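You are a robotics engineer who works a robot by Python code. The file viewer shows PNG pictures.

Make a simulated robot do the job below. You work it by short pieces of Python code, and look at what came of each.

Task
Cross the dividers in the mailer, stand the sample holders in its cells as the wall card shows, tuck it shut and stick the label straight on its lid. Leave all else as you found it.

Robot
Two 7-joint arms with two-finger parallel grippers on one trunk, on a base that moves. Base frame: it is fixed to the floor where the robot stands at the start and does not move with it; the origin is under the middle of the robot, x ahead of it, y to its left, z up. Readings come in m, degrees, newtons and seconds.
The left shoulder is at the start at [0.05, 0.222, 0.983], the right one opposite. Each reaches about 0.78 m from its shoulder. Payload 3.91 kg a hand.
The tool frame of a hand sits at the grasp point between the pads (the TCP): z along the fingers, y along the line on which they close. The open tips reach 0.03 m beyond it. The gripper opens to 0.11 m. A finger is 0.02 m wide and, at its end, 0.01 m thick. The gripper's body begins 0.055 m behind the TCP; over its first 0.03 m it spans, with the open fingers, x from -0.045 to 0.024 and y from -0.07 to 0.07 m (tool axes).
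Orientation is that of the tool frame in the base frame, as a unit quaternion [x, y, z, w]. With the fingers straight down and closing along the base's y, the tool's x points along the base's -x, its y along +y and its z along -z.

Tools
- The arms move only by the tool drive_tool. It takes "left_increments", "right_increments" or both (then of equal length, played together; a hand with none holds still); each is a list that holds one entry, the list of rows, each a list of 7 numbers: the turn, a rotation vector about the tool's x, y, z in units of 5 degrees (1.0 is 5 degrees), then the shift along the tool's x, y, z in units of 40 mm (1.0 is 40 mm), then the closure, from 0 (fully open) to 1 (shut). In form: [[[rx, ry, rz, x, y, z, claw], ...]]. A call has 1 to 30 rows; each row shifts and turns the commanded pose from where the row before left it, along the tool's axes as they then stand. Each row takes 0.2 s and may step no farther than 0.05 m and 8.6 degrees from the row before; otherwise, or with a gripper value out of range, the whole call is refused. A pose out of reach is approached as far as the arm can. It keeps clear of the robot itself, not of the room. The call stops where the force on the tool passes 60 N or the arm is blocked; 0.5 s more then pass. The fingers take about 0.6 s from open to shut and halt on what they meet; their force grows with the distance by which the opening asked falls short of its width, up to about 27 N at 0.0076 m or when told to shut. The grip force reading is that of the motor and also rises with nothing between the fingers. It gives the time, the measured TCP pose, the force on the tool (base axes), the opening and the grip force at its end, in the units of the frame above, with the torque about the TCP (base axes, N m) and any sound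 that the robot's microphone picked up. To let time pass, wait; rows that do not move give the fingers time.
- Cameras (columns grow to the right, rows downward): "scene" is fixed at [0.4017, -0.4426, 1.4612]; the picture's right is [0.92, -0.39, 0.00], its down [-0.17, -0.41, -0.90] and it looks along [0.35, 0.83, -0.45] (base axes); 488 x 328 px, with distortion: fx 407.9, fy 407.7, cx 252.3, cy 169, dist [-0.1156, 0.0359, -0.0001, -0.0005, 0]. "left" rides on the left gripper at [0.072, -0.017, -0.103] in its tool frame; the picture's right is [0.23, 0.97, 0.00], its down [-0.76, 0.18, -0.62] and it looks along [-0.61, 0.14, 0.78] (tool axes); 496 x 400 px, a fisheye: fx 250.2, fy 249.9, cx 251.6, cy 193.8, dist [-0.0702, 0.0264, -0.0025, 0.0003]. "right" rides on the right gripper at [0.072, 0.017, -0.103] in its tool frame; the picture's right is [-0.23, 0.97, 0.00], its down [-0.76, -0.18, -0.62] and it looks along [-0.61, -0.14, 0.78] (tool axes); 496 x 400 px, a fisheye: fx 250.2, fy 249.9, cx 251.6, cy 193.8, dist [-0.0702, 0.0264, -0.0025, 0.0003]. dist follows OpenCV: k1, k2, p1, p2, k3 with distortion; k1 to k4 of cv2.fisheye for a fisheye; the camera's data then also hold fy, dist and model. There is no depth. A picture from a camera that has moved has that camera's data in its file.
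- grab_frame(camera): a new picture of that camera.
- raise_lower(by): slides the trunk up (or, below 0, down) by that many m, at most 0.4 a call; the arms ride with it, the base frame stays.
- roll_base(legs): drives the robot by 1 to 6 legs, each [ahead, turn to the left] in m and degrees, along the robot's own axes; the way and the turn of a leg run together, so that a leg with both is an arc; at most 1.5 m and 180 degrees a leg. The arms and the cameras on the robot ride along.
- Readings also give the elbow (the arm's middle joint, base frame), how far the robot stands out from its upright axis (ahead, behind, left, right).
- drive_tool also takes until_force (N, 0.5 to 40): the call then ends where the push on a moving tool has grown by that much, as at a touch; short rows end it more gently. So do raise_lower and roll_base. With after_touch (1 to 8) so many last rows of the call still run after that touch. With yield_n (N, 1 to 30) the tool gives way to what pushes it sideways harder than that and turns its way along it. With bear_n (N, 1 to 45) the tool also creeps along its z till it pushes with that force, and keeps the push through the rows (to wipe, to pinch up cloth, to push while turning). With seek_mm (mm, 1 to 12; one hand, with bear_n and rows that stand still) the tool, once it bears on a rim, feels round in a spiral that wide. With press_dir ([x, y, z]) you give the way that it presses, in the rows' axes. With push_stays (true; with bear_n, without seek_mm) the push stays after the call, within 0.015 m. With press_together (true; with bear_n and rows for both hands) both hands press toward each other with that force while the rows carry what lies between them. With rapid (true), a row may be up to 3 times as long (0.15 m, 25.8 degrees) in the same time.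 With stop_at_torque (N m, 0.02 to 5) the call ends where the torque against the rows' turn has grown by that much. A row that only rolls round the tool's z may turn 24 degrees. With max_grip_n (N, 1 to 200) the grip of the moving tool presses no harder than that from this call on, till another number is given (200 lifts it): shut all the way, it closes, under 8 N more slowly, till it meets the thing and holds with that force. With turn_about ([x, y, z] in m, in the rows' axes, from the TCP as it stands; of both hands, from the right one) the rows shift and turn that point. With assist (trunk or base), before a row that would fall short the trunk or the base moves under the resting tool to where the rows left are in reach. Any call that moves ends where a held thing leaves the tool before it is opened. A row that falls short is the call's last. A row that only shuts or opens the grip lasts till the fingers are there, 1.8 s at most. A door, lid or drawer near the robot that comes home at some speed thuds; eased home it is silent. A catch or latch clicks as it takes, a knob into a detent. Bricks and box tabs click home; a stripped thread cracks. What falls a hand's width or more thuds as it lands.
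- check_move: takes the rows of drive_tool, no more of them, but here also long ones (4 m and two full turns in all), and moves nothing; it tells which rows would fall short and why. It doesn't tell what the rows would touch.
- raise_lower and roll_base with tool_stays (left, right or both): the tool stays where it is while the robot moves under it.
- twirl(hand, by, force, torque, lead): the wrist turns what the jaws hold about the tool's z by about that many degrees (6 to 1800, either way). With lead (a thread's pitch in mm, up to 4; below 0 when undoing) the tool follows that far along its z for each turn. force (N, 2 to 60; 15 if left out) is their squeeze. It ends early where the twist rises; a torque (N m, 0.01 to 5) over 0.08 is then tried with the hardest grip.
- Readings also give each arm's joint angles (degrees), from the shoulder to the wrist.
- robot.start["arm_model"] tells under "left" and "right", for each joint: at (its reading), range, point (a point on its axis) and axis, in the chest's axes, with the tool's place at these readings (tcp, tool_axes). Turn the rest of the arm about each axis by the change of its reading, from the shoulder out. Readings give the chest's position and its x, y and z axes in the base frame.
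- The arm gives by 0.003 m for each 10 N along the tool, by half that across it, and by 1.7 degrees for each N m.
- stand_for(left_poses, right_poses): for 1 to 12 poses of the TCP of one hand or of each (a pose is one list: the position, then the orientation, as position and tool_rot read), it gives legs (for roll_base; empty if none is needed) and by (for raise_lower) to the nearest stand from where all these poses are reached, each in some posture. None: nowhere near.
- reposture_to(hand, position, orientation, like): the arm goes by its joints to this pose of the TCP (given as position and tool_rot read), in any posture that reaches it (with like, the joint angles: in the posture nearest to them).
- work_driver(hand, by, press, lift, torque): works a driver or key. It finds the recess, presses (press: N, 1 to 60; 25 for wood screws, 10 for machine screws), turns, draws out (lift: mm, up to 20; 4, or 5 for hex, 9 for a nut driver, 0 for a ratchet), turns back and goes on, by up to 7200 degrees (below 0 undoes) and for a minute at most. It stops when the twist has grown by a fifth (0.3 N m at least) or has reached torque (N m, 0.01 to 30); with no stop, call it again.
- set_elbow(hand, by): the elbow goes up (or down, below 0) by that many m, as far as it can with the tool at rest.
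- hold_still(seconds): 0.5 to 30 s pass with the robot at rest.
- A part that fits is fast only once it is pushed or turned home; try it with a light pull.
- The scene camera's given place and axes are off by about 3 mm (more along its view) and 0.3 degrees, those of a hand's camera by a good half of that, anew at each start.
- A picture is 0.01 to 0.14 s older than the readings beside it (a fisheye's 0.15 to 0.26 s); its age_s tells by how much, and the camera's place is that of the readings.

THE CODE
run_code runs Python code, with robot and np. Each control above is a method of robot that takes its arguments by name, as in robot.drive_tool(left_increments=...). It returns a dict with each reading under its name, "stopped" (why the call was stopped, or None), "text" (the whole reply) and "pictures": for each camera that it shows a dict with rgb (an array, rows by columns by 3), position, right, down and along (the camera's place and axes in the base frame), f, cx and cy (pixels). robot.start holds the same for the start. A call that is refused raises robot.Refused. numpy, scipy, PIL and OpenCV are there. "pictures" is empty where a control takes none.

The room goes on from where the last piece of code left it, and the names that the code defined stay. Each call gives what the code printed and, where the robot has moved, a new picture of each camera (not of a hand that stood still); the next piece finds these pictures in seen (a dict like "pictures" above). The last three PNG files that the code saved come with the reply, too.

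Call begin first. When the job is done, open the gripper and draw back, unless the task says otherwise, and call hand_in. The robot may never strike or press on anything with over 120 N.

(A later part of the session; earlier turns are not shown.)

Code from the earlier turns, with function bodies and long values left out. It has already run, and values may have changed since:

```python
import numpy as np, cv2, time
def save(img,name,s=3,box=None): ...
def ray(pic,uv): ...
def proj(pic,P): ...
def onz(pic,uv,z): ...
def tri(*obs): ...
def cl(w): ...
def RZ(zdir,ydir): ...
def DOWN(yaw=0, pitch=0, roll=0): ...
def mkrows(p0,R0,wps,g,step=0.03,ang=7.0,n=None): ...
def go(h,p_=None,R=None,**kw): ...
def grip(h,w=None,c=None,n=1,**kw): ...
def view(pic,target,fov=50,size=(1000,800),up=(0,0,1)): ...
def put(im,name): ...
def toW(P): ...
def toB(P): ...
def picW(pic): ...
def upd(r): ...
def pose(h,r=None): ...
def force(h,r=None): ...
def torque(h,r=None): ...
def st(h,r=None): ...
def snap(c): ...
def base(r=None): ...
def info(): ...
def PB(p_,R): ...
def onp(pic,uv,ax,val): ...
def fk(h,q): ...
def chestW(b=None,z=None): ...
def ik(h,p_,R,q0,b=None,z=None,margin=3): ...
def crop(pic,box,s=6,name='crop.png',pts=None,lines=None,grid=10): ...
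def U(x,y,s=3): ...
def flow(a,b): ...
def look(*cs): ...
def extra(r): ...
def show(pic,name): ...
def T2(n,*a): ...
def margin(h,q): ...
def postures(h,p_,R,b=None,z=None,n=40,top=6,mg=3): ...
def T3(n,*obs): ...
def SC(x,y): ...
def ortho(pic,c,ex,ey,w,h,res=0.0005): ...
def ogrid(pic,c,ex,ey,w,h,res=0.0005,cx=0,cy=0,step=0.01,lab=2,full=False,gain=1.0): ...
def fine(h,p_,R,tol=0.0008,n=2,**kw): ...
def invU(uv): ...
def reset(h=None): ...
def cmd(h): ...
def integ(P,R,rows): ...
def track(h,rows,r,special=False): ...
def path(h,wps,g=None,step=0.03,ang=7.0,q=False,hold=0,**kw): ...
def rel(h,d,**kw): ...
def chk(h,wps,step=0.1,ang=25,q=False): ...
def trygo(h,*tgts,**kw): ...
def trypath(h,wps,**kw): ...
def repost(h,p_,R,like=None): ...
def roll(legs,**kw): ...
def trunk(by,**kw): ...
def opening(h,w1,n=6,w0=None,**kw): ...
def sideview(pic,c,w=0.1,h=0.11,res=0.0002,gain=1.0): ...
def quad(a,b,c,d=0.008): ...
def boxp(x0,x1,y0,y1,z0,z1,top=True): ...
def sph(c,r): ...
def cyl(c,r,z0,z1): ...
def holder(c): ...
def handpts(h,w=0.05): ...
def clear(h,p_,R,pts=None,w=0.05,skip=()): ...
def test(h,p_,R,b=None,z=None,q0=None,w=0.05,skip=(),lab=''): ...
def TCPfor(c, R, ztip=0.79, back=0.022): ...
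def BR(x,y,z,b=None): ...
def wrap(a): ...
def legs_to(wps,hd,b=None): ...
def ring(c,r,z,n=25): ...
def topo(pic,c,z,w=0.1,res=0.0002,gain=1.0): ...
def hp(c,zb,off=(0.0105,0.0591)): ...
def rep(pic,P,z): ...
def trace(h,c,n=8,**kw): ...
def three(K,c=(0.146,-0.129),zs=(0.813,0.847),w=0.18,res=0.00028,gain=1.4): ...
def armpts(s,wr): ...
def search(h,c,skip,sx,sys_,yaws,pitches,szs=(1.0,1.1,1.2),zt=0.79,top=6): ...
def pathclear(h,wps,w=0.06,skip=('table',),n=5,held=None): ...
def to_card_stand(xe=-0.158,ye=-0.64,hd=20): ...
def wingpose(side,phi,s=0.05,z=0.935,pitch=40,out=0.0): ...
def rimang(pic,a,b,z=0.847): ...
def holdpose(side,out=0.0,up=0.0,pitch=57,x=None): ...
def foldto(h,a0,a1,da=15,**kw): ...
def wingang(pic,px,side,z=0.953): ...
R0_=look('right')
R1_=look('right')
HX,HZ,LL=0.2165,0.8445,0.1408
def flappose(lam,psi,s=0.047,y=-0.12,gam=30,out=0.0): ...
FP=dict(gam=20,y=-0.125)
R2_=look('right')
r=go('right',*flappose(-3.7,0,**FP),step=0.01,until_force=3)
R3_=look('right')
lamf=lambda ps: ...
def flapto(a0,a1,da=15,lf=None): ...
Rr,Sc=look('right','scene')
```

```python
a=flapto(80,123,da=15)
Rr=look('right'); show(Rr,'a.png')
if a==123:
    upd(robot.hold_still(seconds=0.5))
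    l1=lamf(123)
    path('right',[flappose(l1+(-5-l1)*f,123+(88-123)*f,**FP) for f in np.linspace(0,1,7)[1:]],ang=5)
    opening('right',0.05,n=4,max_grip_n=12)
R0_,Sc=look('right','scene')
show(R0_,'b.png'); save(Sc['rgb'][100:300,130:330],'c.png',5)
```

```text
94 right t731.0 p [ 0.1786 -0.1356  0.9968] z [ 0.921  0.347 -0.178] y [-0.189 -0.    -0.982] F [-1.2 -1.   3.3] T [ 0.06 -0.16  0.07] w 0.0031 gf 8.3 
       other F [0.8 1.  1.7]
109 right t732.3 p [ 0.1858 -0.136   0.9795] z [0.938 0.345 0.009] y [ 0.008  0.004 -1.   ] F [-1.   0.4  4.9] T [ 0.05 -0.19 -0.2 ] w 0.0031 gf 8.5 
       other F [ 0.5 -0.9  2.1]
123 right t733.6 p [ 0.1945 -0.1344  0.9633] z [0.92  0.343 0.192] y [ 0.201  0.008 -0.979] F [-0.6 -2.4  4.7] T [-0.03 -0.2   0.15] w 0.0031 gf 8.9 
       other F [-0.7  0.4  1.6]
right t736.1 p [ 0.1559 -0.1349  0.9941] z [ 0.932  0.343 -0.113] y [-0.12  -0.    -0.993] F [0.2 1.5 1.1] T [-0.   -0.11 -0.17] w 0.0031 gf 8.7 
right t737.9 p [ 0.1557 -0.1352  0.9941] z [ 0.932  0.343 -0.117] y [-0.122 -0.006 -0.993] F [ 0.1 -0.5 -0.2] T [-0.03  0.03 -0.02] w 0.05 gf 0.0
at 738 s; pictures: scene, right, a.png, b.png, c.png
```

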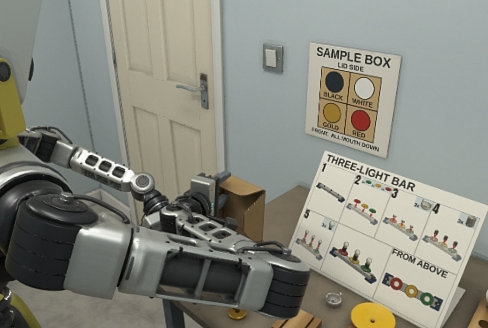

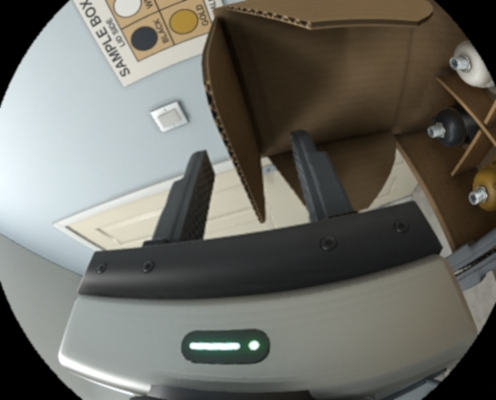

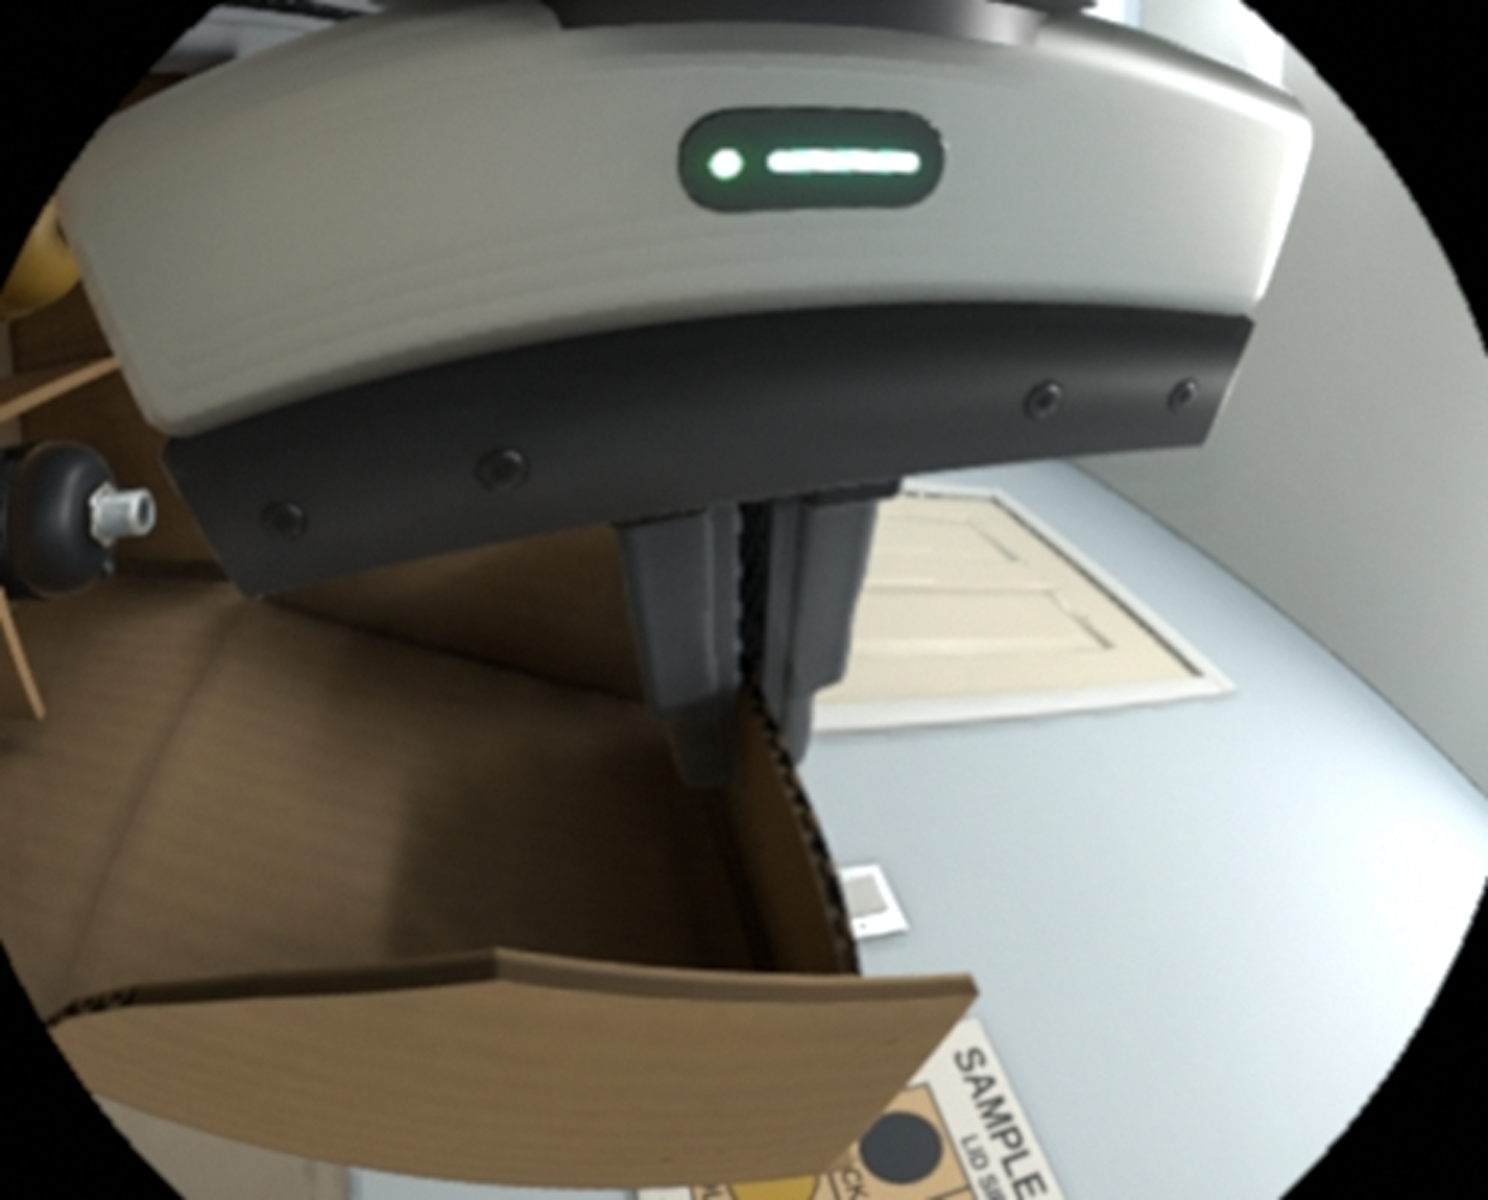

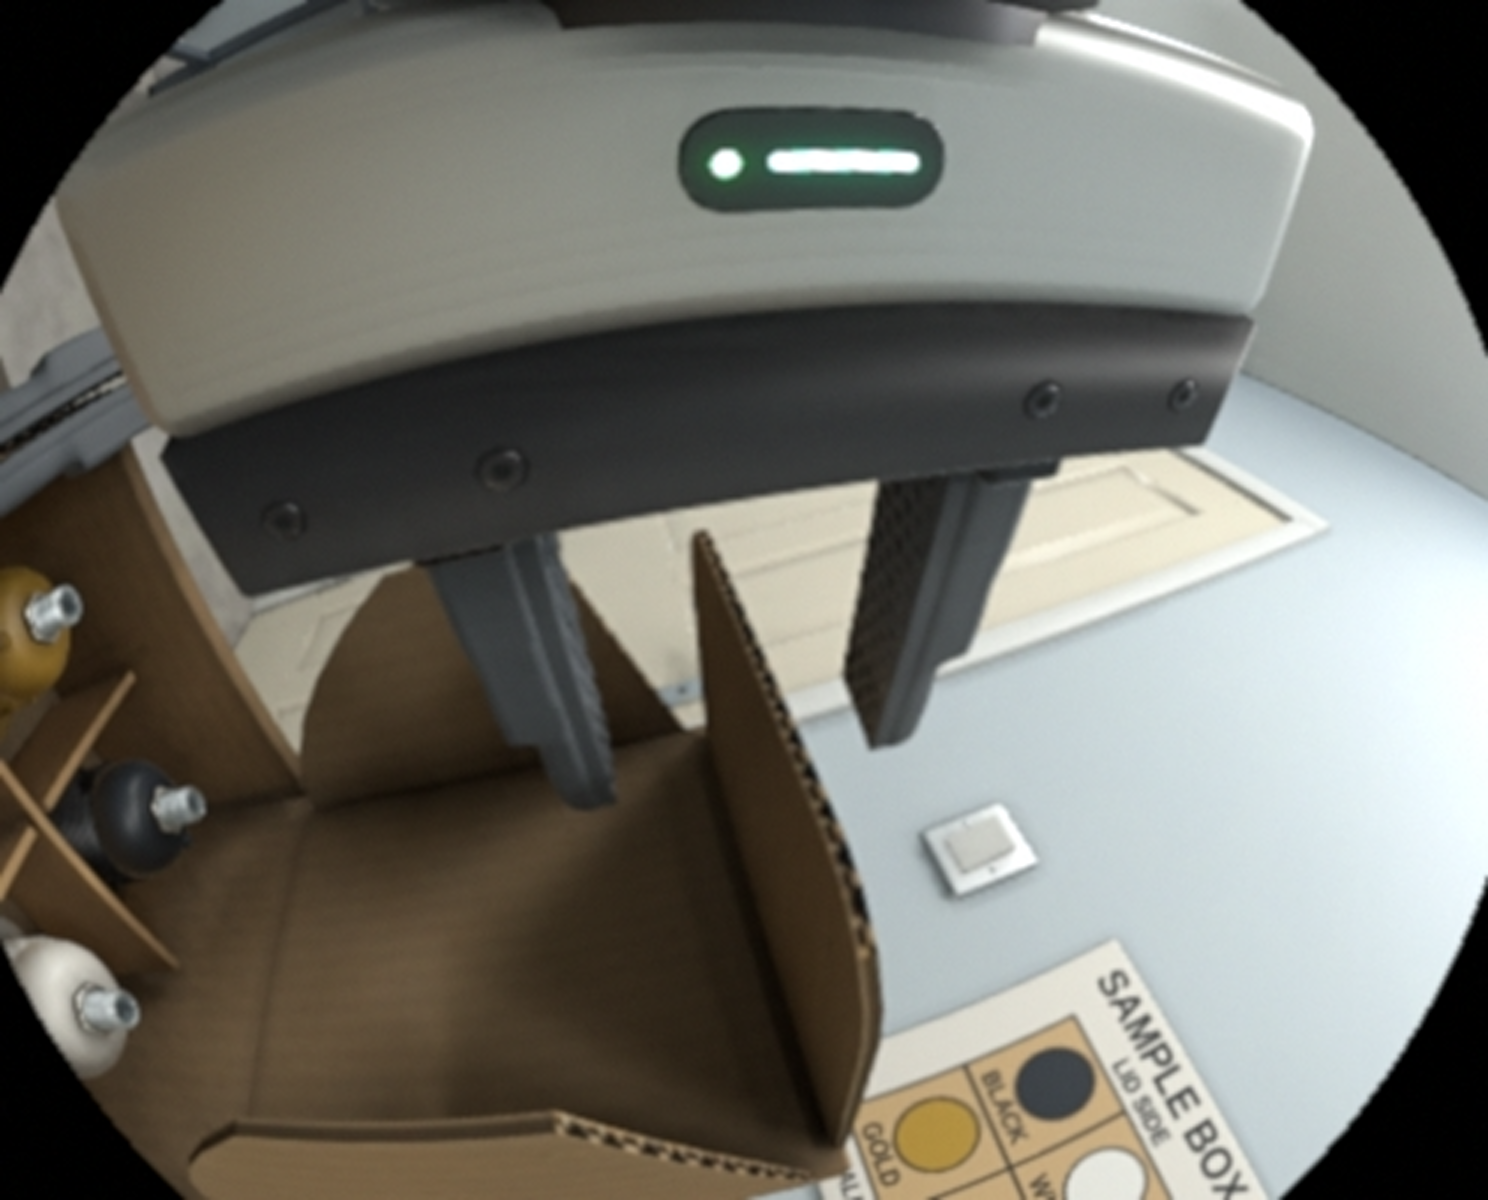

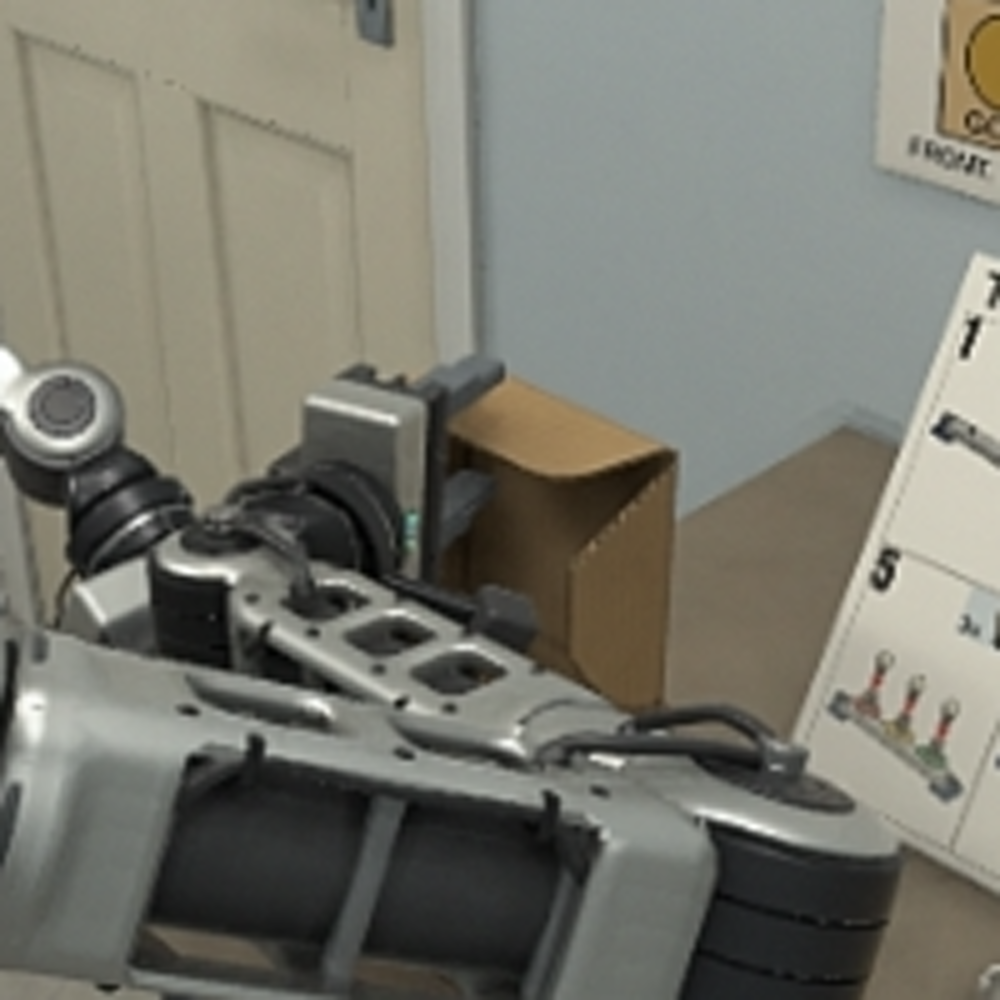

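```python
go('right',*flappose(-5,88,out=0.06,**FP),step=0.02)
R1_=look('right'); show(R1_,'a.png')
RL=DOWN(90,40)
def lidpose(lam,t=0.118,off=0.0,y=-0.137,R=None,K=(0.008,0.008,0.03)):
    R=RL if R is None else R; l=np.radians(lam)
    P=np.array([HX,y,HZ])+t*np.array([-np.sin(l),0,np.cos(l)])+(0.002+off)*np.array([np.cos(l),0,np.sin(l)])
    return P-R.apply(K),R
p,R=lidpose(-13)
wps=[((0.11,-0.19,1.06),DOWN(40,55)),((0.17,-0.2,1.07),RL),(p+[0,0,0.07],R),(p,R)]+[lidpose(l) for l in (0,15,30,45,60,75,90)]
chk('right',wps); pathclear('right',wps,0.0,('lid',))
```

```text
right t739.8 p [ 0.0981 -0.1562  1.0002] z [ 0.932  0.343 -0.117] y [-0.122 -0.006 -0.993] F [0.9 0.  0.4] T [-0.03 -0.01  0.01] w 0.05 gf 0.1 
every row is in reach
  seg [ 0.11 -0.19  1.06] min (125, 'box') err 0.0 q [ 60.  47. -60. 130.  47. -63.  38.]
  seg [ 0.17 -0.2   1.07] min (999, 'bar') err 0.0 q [ 77.  35. -63.  85. 105. -79. -44.]
  seg [ 0.253 -0.15   1.057] min (150, 'card') err 0.0 q [ 82.  15. -65.  51. 103. -80. -58.]
  seg [ 0.253 -0.15   0.987] min (114, 'box') err 0.0 q [ 75.  14. -67.  50. 101. -75. -62.]
  seg [ 0.226 -0.15   0.991] min (113, 'box') err 0.0 q [ 73.  20. -67.  62. 100. -73. -56.]
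  seg [ 0.196 -0.15   0.987] min (111, 'box') err 0.0 q [ 71.  25. -68.  74.  99. -71. -49.]
  seg [ 0.167 -0.15   0.976] min (107, 'box') err 0.0 q [ 68.  29. -68.  83.  97. -68. -45.]
  seg [ 0.142 -0.15   0.957] min (99, 'box') err 0.0 q [ 65.  32. -70.  90.  95. -65. -42.]
  seg [ 0.123 -0.15   0.933] min (68, 'box') err 0.0 q [ 62.  34. -71.  94.  92. -62. -41.]
  seg [ 0.111 -0.15   0.905] min (39, 'box') err 0.0 q [ 59.  34. -72.  95.  90. -59. -41.]
  seg [ 0.106 -0.15   0.875] min (21, 'box') err 0.0 q [ 56.  34. -74.  93.  89. -56. -44.]
at 740 s; pictures: scene, right, a.png
```

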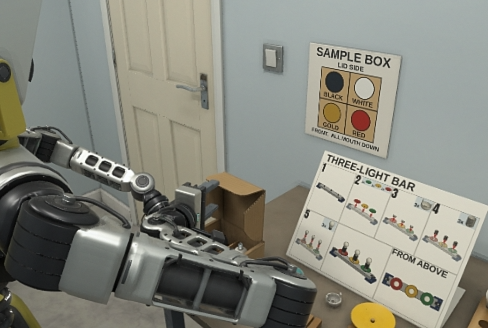

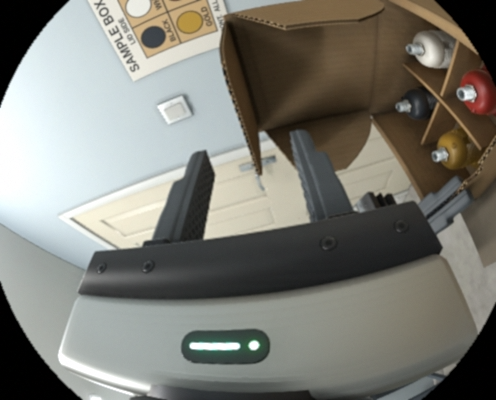

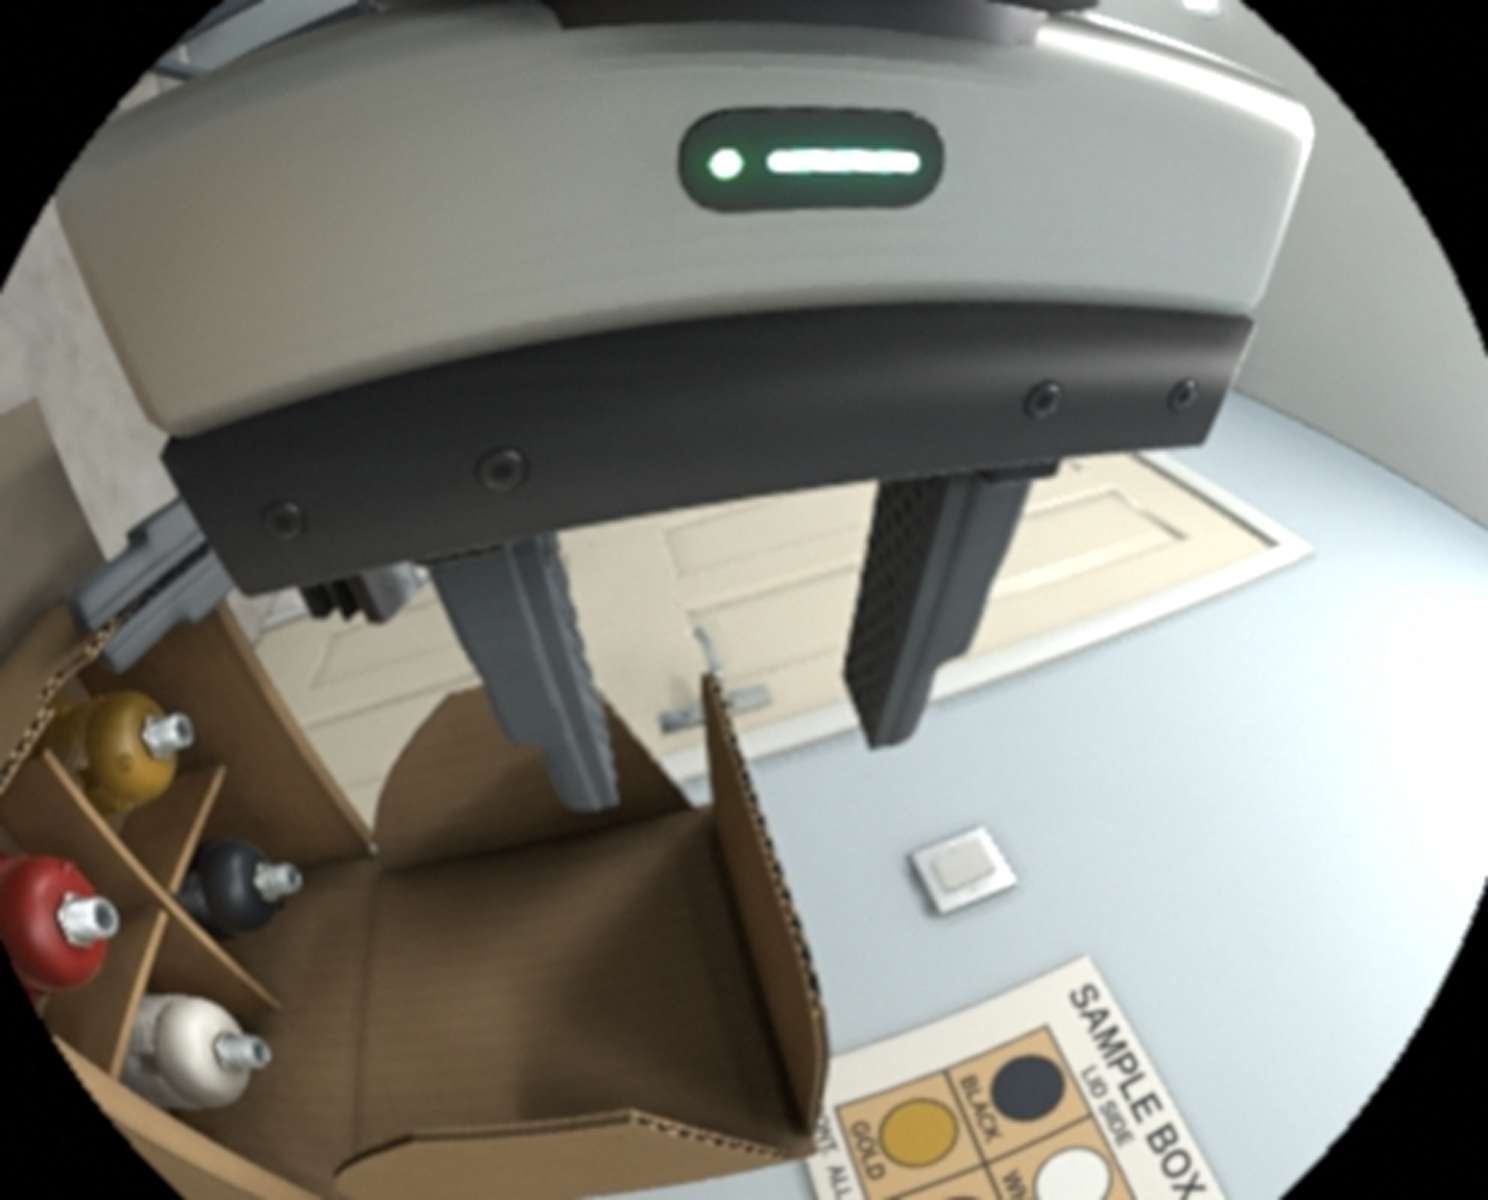

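```python
grip('right',w=0.108,max_grip_n=30)
R1b=look('right'); show(R1b,'a.png')
trygo('right',((0.075,-0.18,1.02),DOWN(20,50)),step=0.02)
R2_=look('right'); show(R2_,'b.png')
```

```text
right t741.0 p [ 0.0979 -0.156   1.0001] z [ 0.932  0.343 -0.117] y [-0.122 -0.006 -0.993] F [ 0.9 -0.4  0.1] T [-0.   -0.03  0.01] w 0.1084 gf 0.1 
right t744.8 p [ 0.0744 -0.1798  1.0199] z [ 0.717  0.262 -0.646] y [-0.34   0.94   0.004] F [ 0.4 -0.1 -0.3] T [0.02 0.01 0.01] w 0.1084 gf 0.1
at 745 s; pictures: scene, right, a.png, b.png
```

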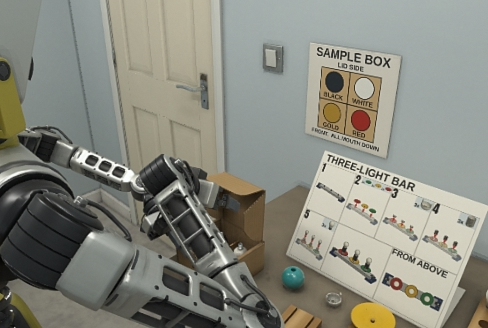

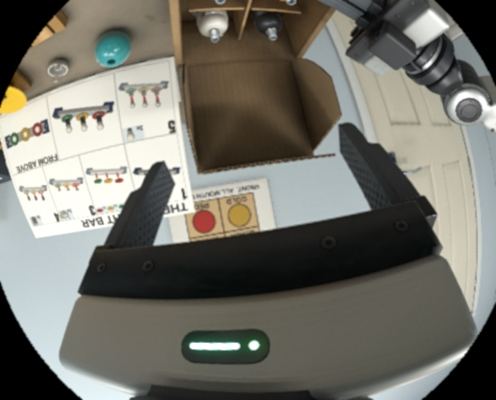

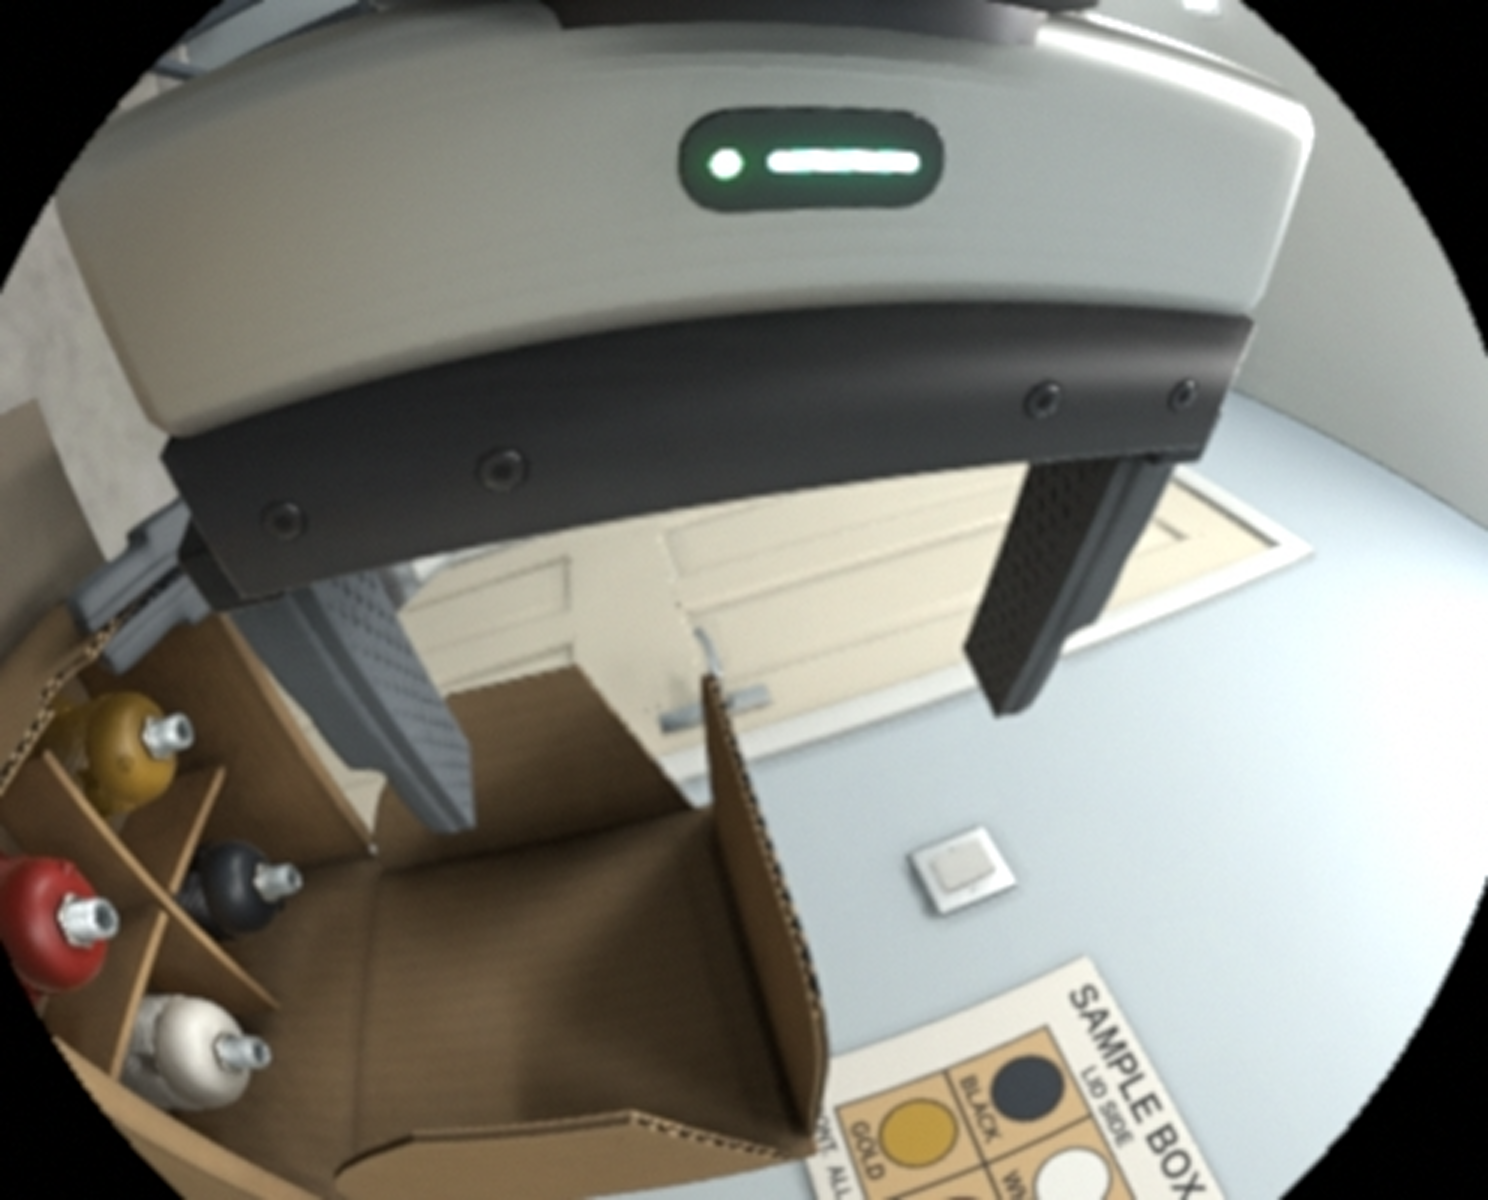

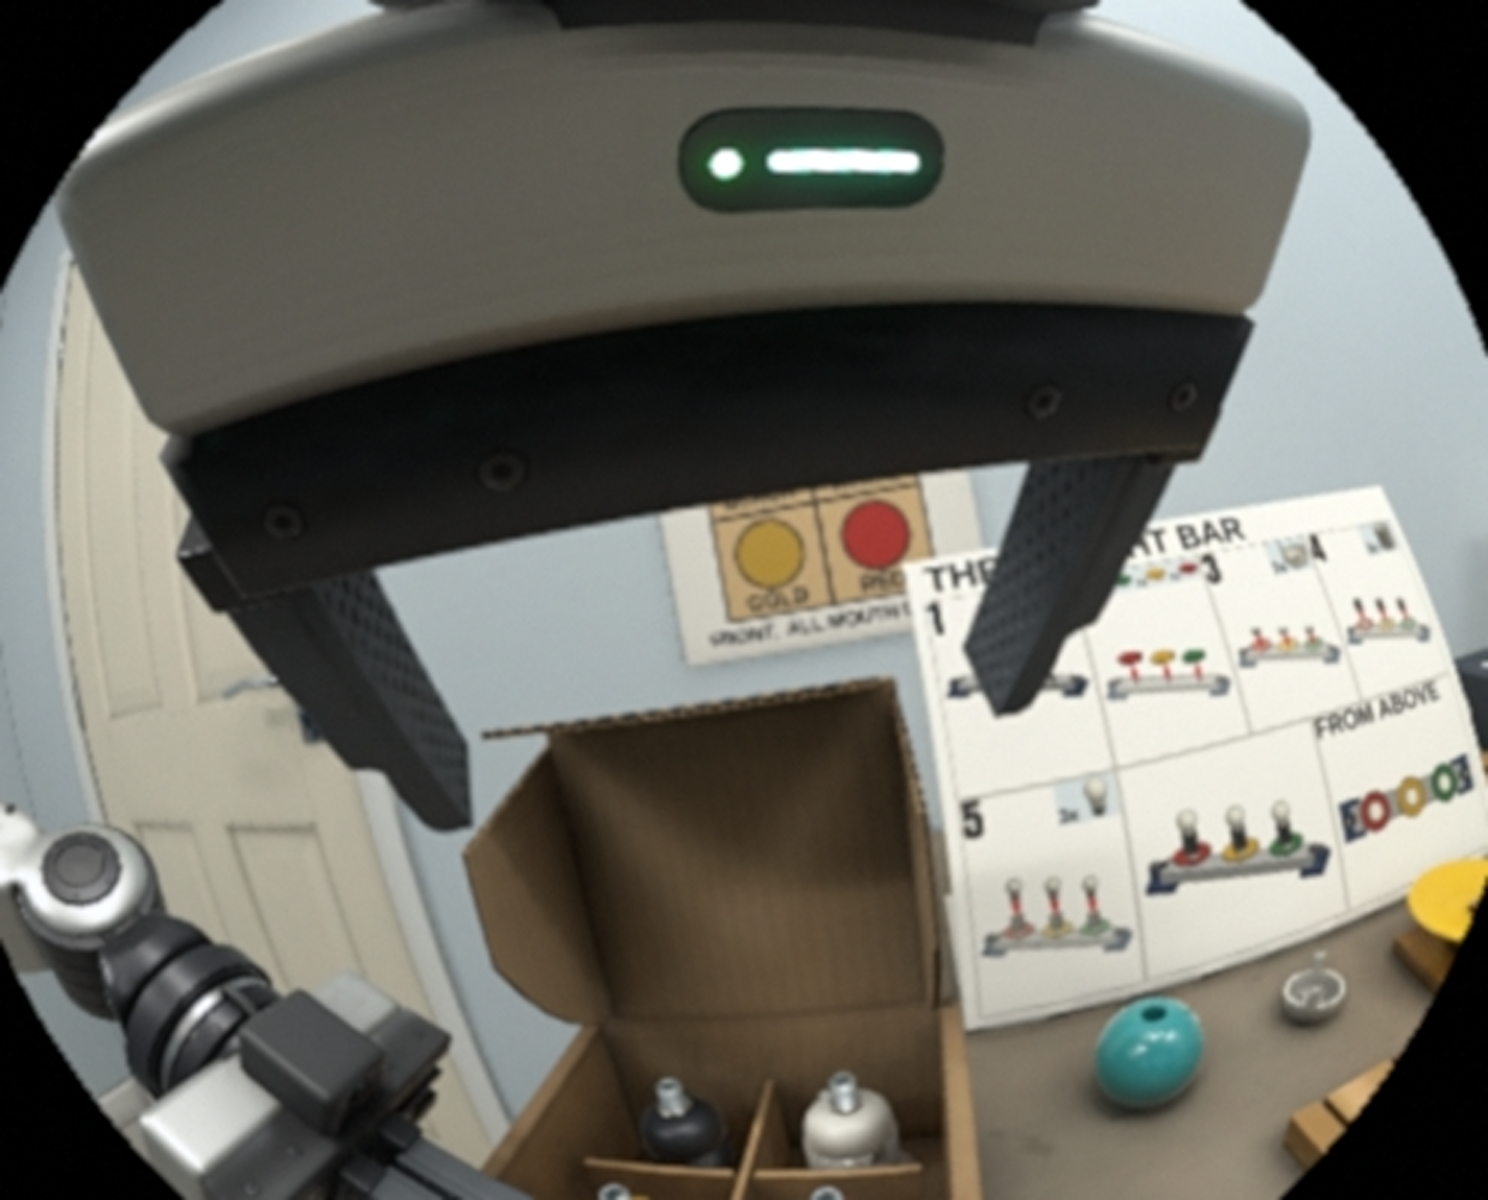

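```python
wl_=T2('wingL',R1b,(578,665),R2_,(465,856)); wl2=T2('wingL low',R1_,(449,694),R2_,(496,967))
wr_=T2('wingR',R0_,(557,1118),R1b,(633,1117),R2_,(920,805)); wr2=T2('wingR low',R0_,(235,1127),R1b,(412,1141),R2_,(938,925))
rl=T2('rootL',R1b,(692,806),R2_,(553,748)); rr=T2('rootR',R0_,(805,1175),R1b,(795,1158),R2_,(897,705))
T2('flap tipL',R0_,(700,533),R1b,(709,677),R2_,(484,734))
print(np.degrees(np.arctan2(rr[0]-wr_[0],-(wr_[1]-rr[1]))),np.degrees(np.arctan2(rl[0]-wl_[0],(wl_[1]-rl[1]))))
```

```text
wingL [ 0.1532 -0.0589  0.9585] [1.5, 1.5]
wingL low [ 0.151  -0.0586  0.9143] [0.6, 0.6]
wingR [ 0.1556 -0.2083  0.9591] [1.0, 0.6, 0.8]
wingR low [ 0.147 -0.211  0.92 ] [1.2, 2.8, 3.7]
rootL [ 0.2199 -0.0681  0.9796] [0.8, 0.8]
rootR [ 0.2191 -0.206   0.9794] [0.8, 2.5, 2.0]
flap tipL [ 0.162  -0.0731  0.9979] [0.2, 1.0, 0.8]
87.9664606892278 82.15407838429033
at 745 s; pictures: none, as the robot has not moved
```

```python
p,R=lidpose(-14)
trypath('right',[((0.11,-0.19,1.07),DOWN(45,45)),((0.17,-0.2,1.07),RL),(p+[0,0,0.07],R)],g=1.0,step=0.025,max_grip_n=15)
r=go('right',p,R,step=0.012,until_force=3); print(r['stopped'])
Rr=look('right'); show(Rr,'a.png')
def lidto(a0,a1,da=10,**kw):
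    A=np.linspace(a0,a1,int(np.ceil(abs(a1-a0)/da))+1)
    for b0,b1 in zip(A[:-1],A[1:]):
        r=path('right',[lidpose(a,**kw) for a in np.linspace(b0,b1,5)[1:]],hold=3,q=True)
        print('%.0f'%b1,np.round(pose('right')[0],4),'F',np.round(force('right'),1),'other F',np.round(force('left'),1))
        if r['stopped'] or np.linalg.norm(force('right'))>6: print('STOP',r['stopped']); return b1
    return a1
if not r['stopped']: a=lidto(-14,30,da=9)
Rr,L,Sc=look('right','left','scene')
show(Rr,'b.png'); show(L,'c.png')
```

```text
right t748.9 p [ 0.2553 -0.1494  1.0558] z [-0.001  0.643 -0.766] y [-1.     0.002  0.003] F [-0.1  0.3 -0.4] T [0.02 0.02 0.  ] w 0.0234 gf 0.0 
right t752.2 p [ 0.2561 -0.1526  0.9869] z [-0.002  0.643 -0.766] y [-1.     0.     0.003] F [ 0.3  1.1 -0.4] T [ 0.01 -0.02  0.01] w 0.0001 gf 20.8 
None
-5 [ 0.2365 -0.1504  0.9904] F [ 1.2 -0.4 -0.7] other F [-0.4 -0.5  2.3]
4 [ 0.2192 -0.1506  0.9907] F [ 0.6 -0.4  0.8] other F [-0.   1.4  0.7]
12 [ 0.2016 -0.1504  0.9871] F [0.1 0.7 0.7] other F [-0.3  0.3  0.8]
21 [ 0.184  -0.1487  0.9833] F [ 1.  -1.3  0.7] other F [-2.7  1.3  2.2]
30 [ 0.1678 -0.1499  0.977 ] F [0.4 0.1 1.3] other F [-1.1  0.2  1.5]
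at 761 s; pictures: scene, right, a.png, b.png, c.png
```

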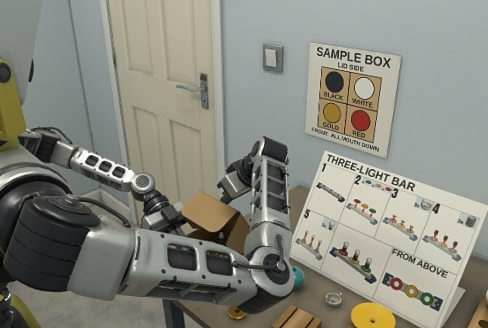

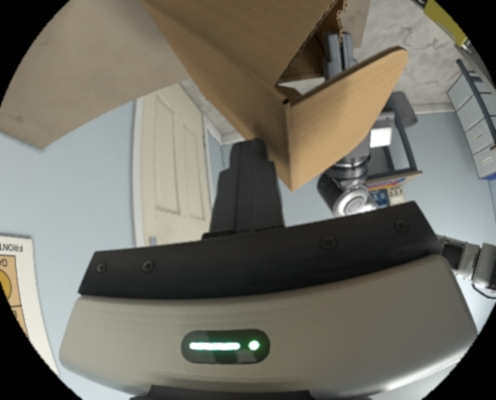

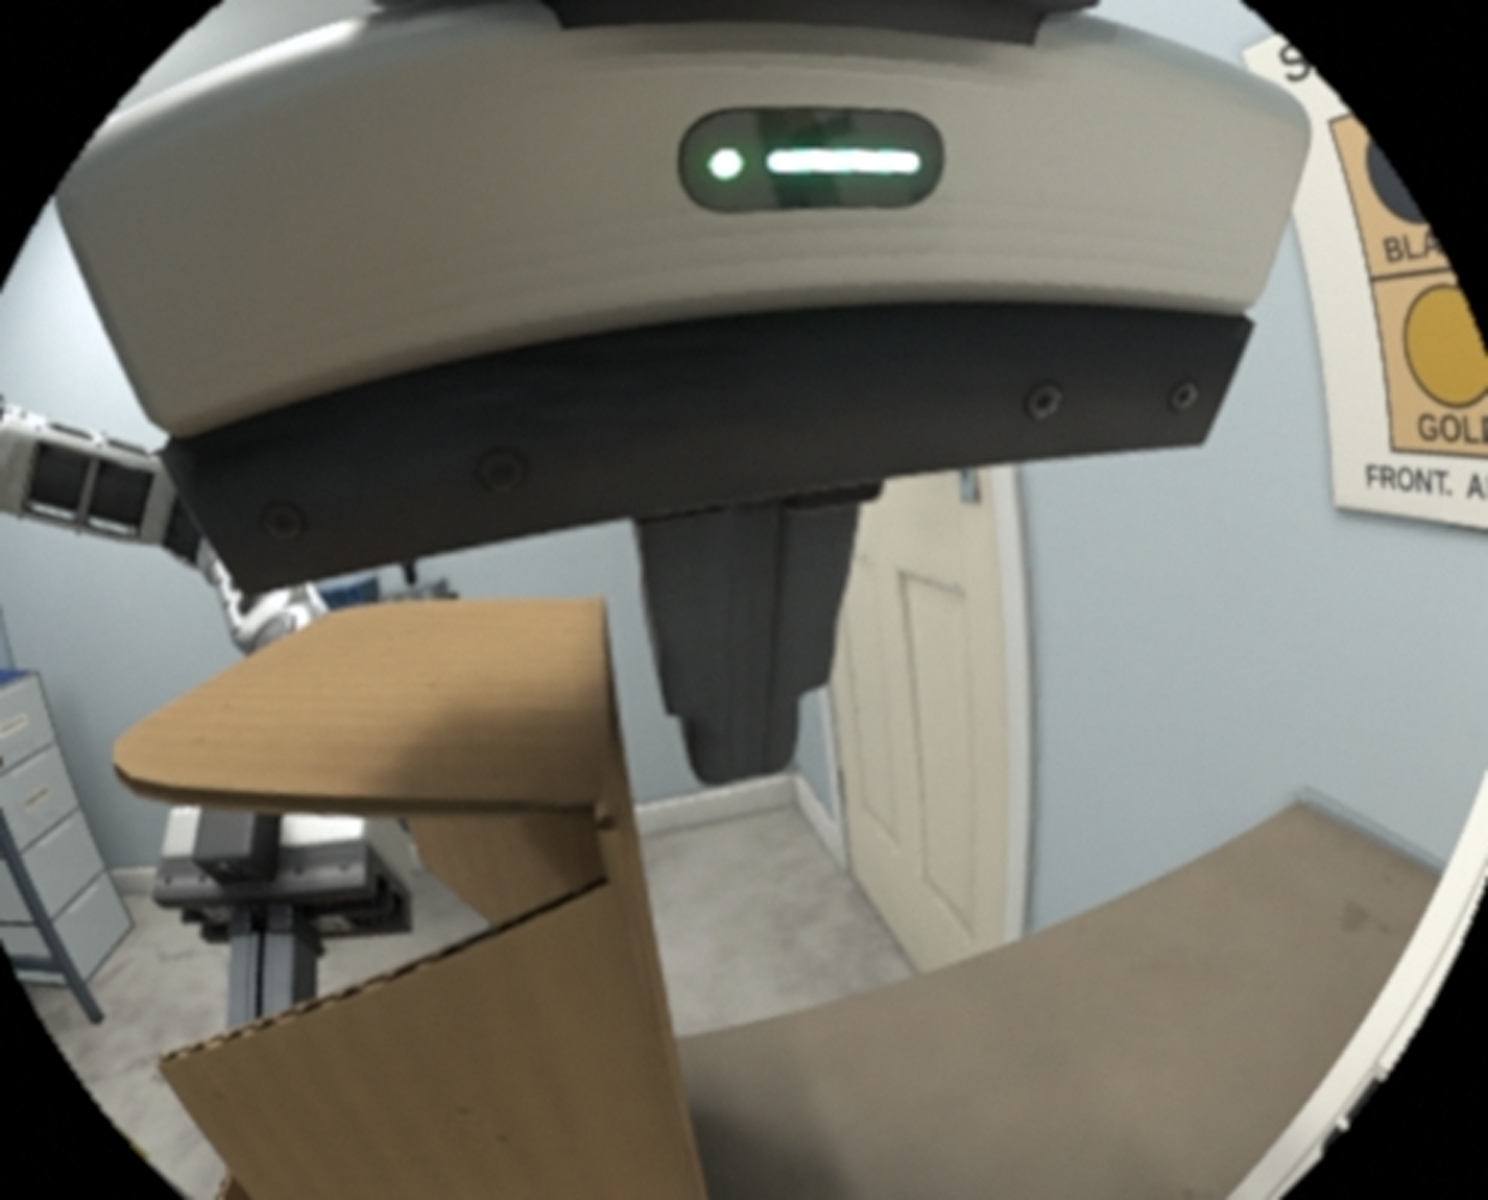

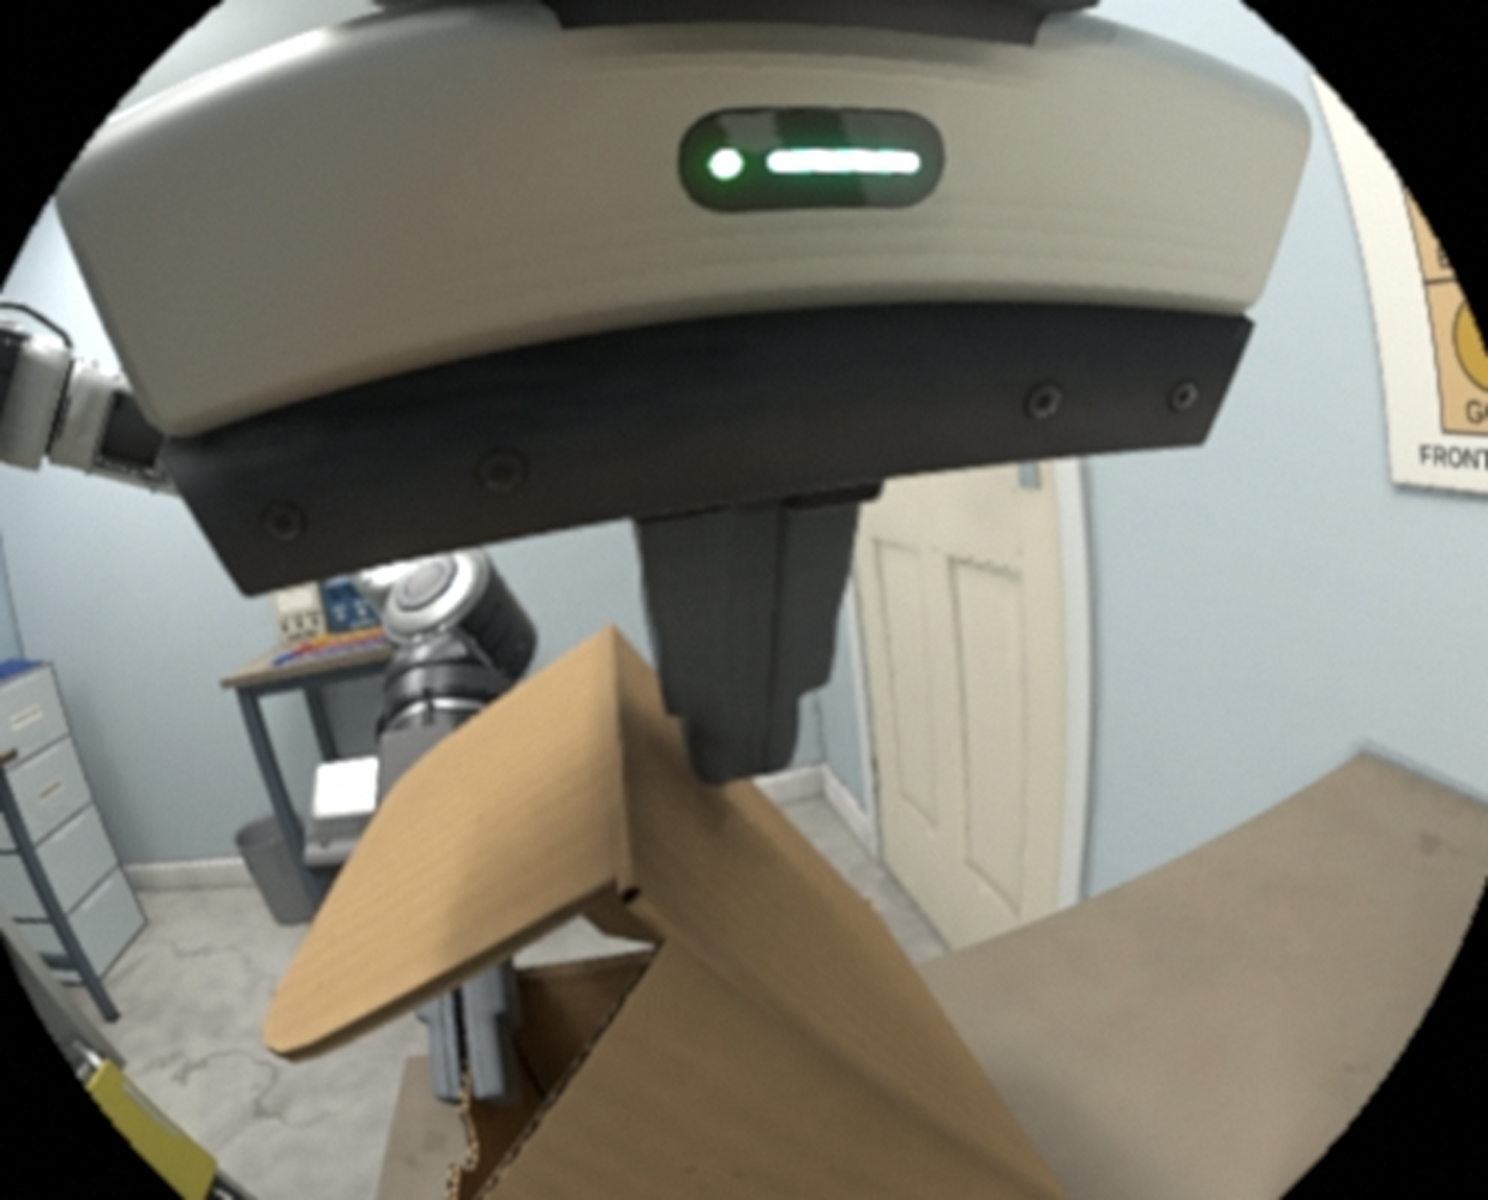

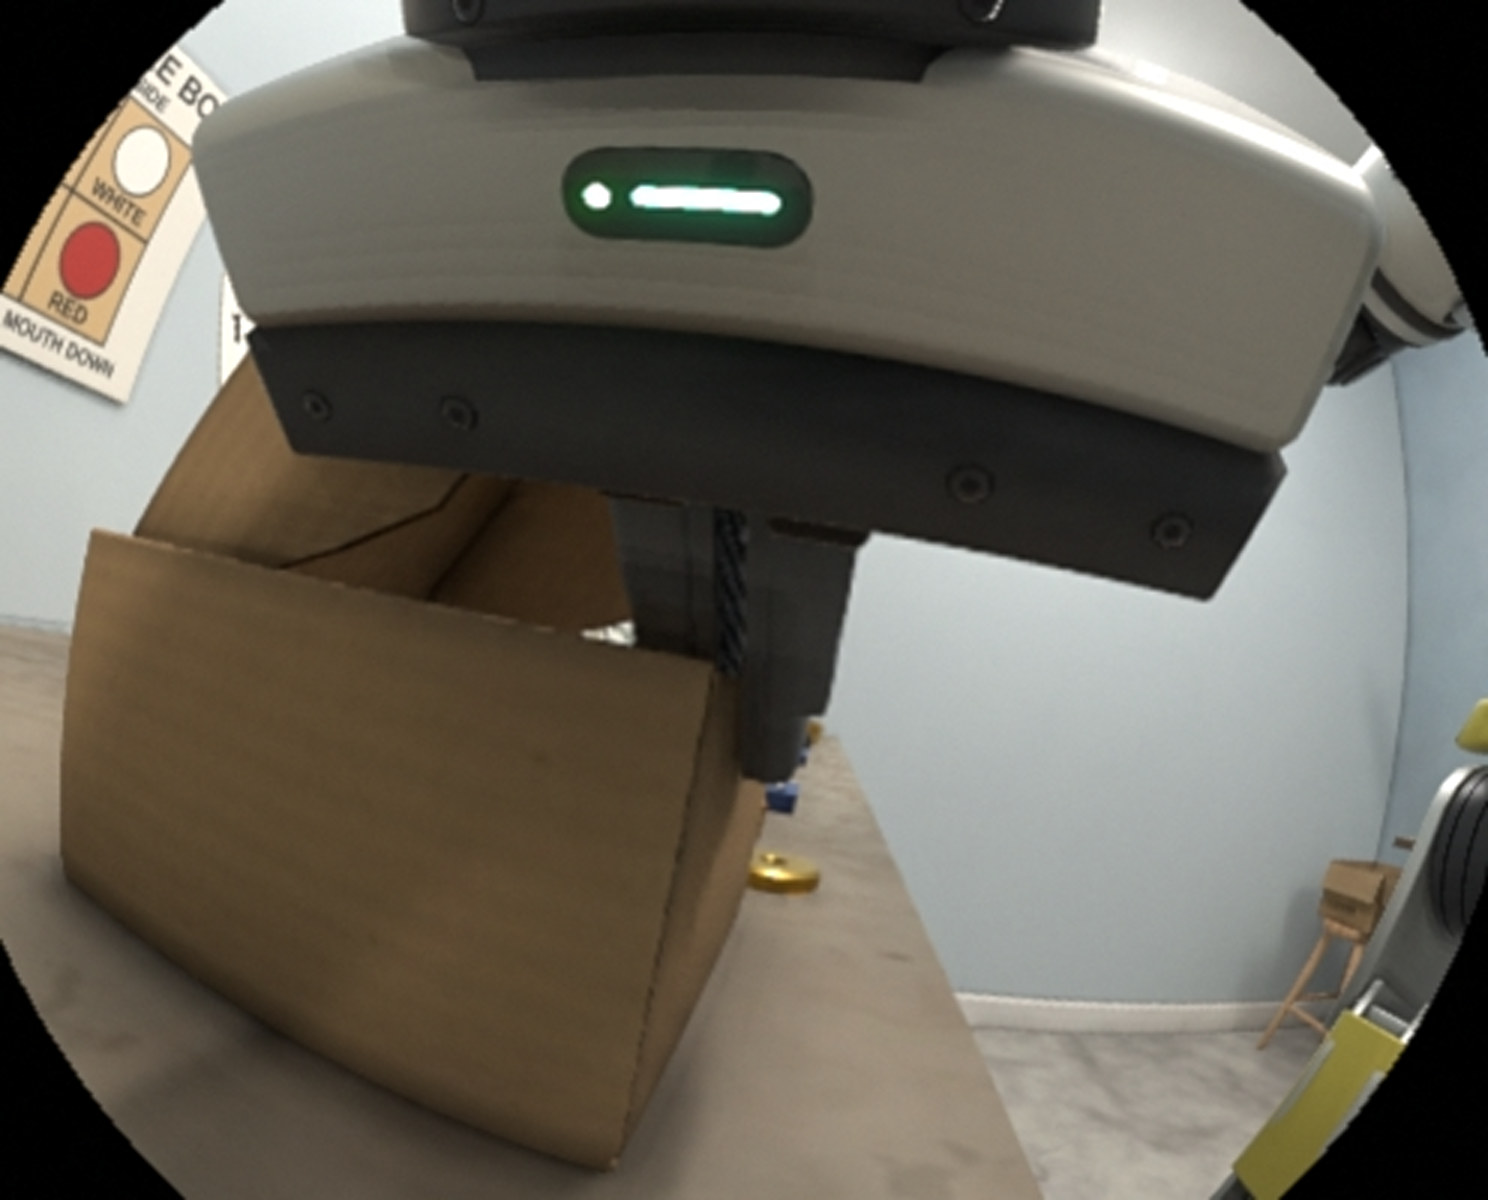

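```python
opening('left',0.018,n=3)
upd(robot.hold_still(seconds=1.0))
Rr2,L2=look('right','left')
print(force('right'),force('left'))
put(np.hstack([L['rgb'][::-1,::-1][150:400,0:300],L2['rgb'][::-1,::-1][150:400,0:300]]).repeat(2,0).repeat(2,1),'a.png')
show(Rr2,'b.png')
```

```text
left t761.9 p [ 0.0706 -0.0827  0.8487] z [-0.001 -0.84  -0.542] y [ 1.    -0.001 -0.001] F [0.6 0.5 0.6] T [-0.01  0.02 -0.04] w 0.0181 gf 0.0 
[ 0.1541 -0.3953  1.1   ] [ 0.0224 -0.4467  0.4   ]
at 763 s; pictures: scene, left, a.png, b.png
```

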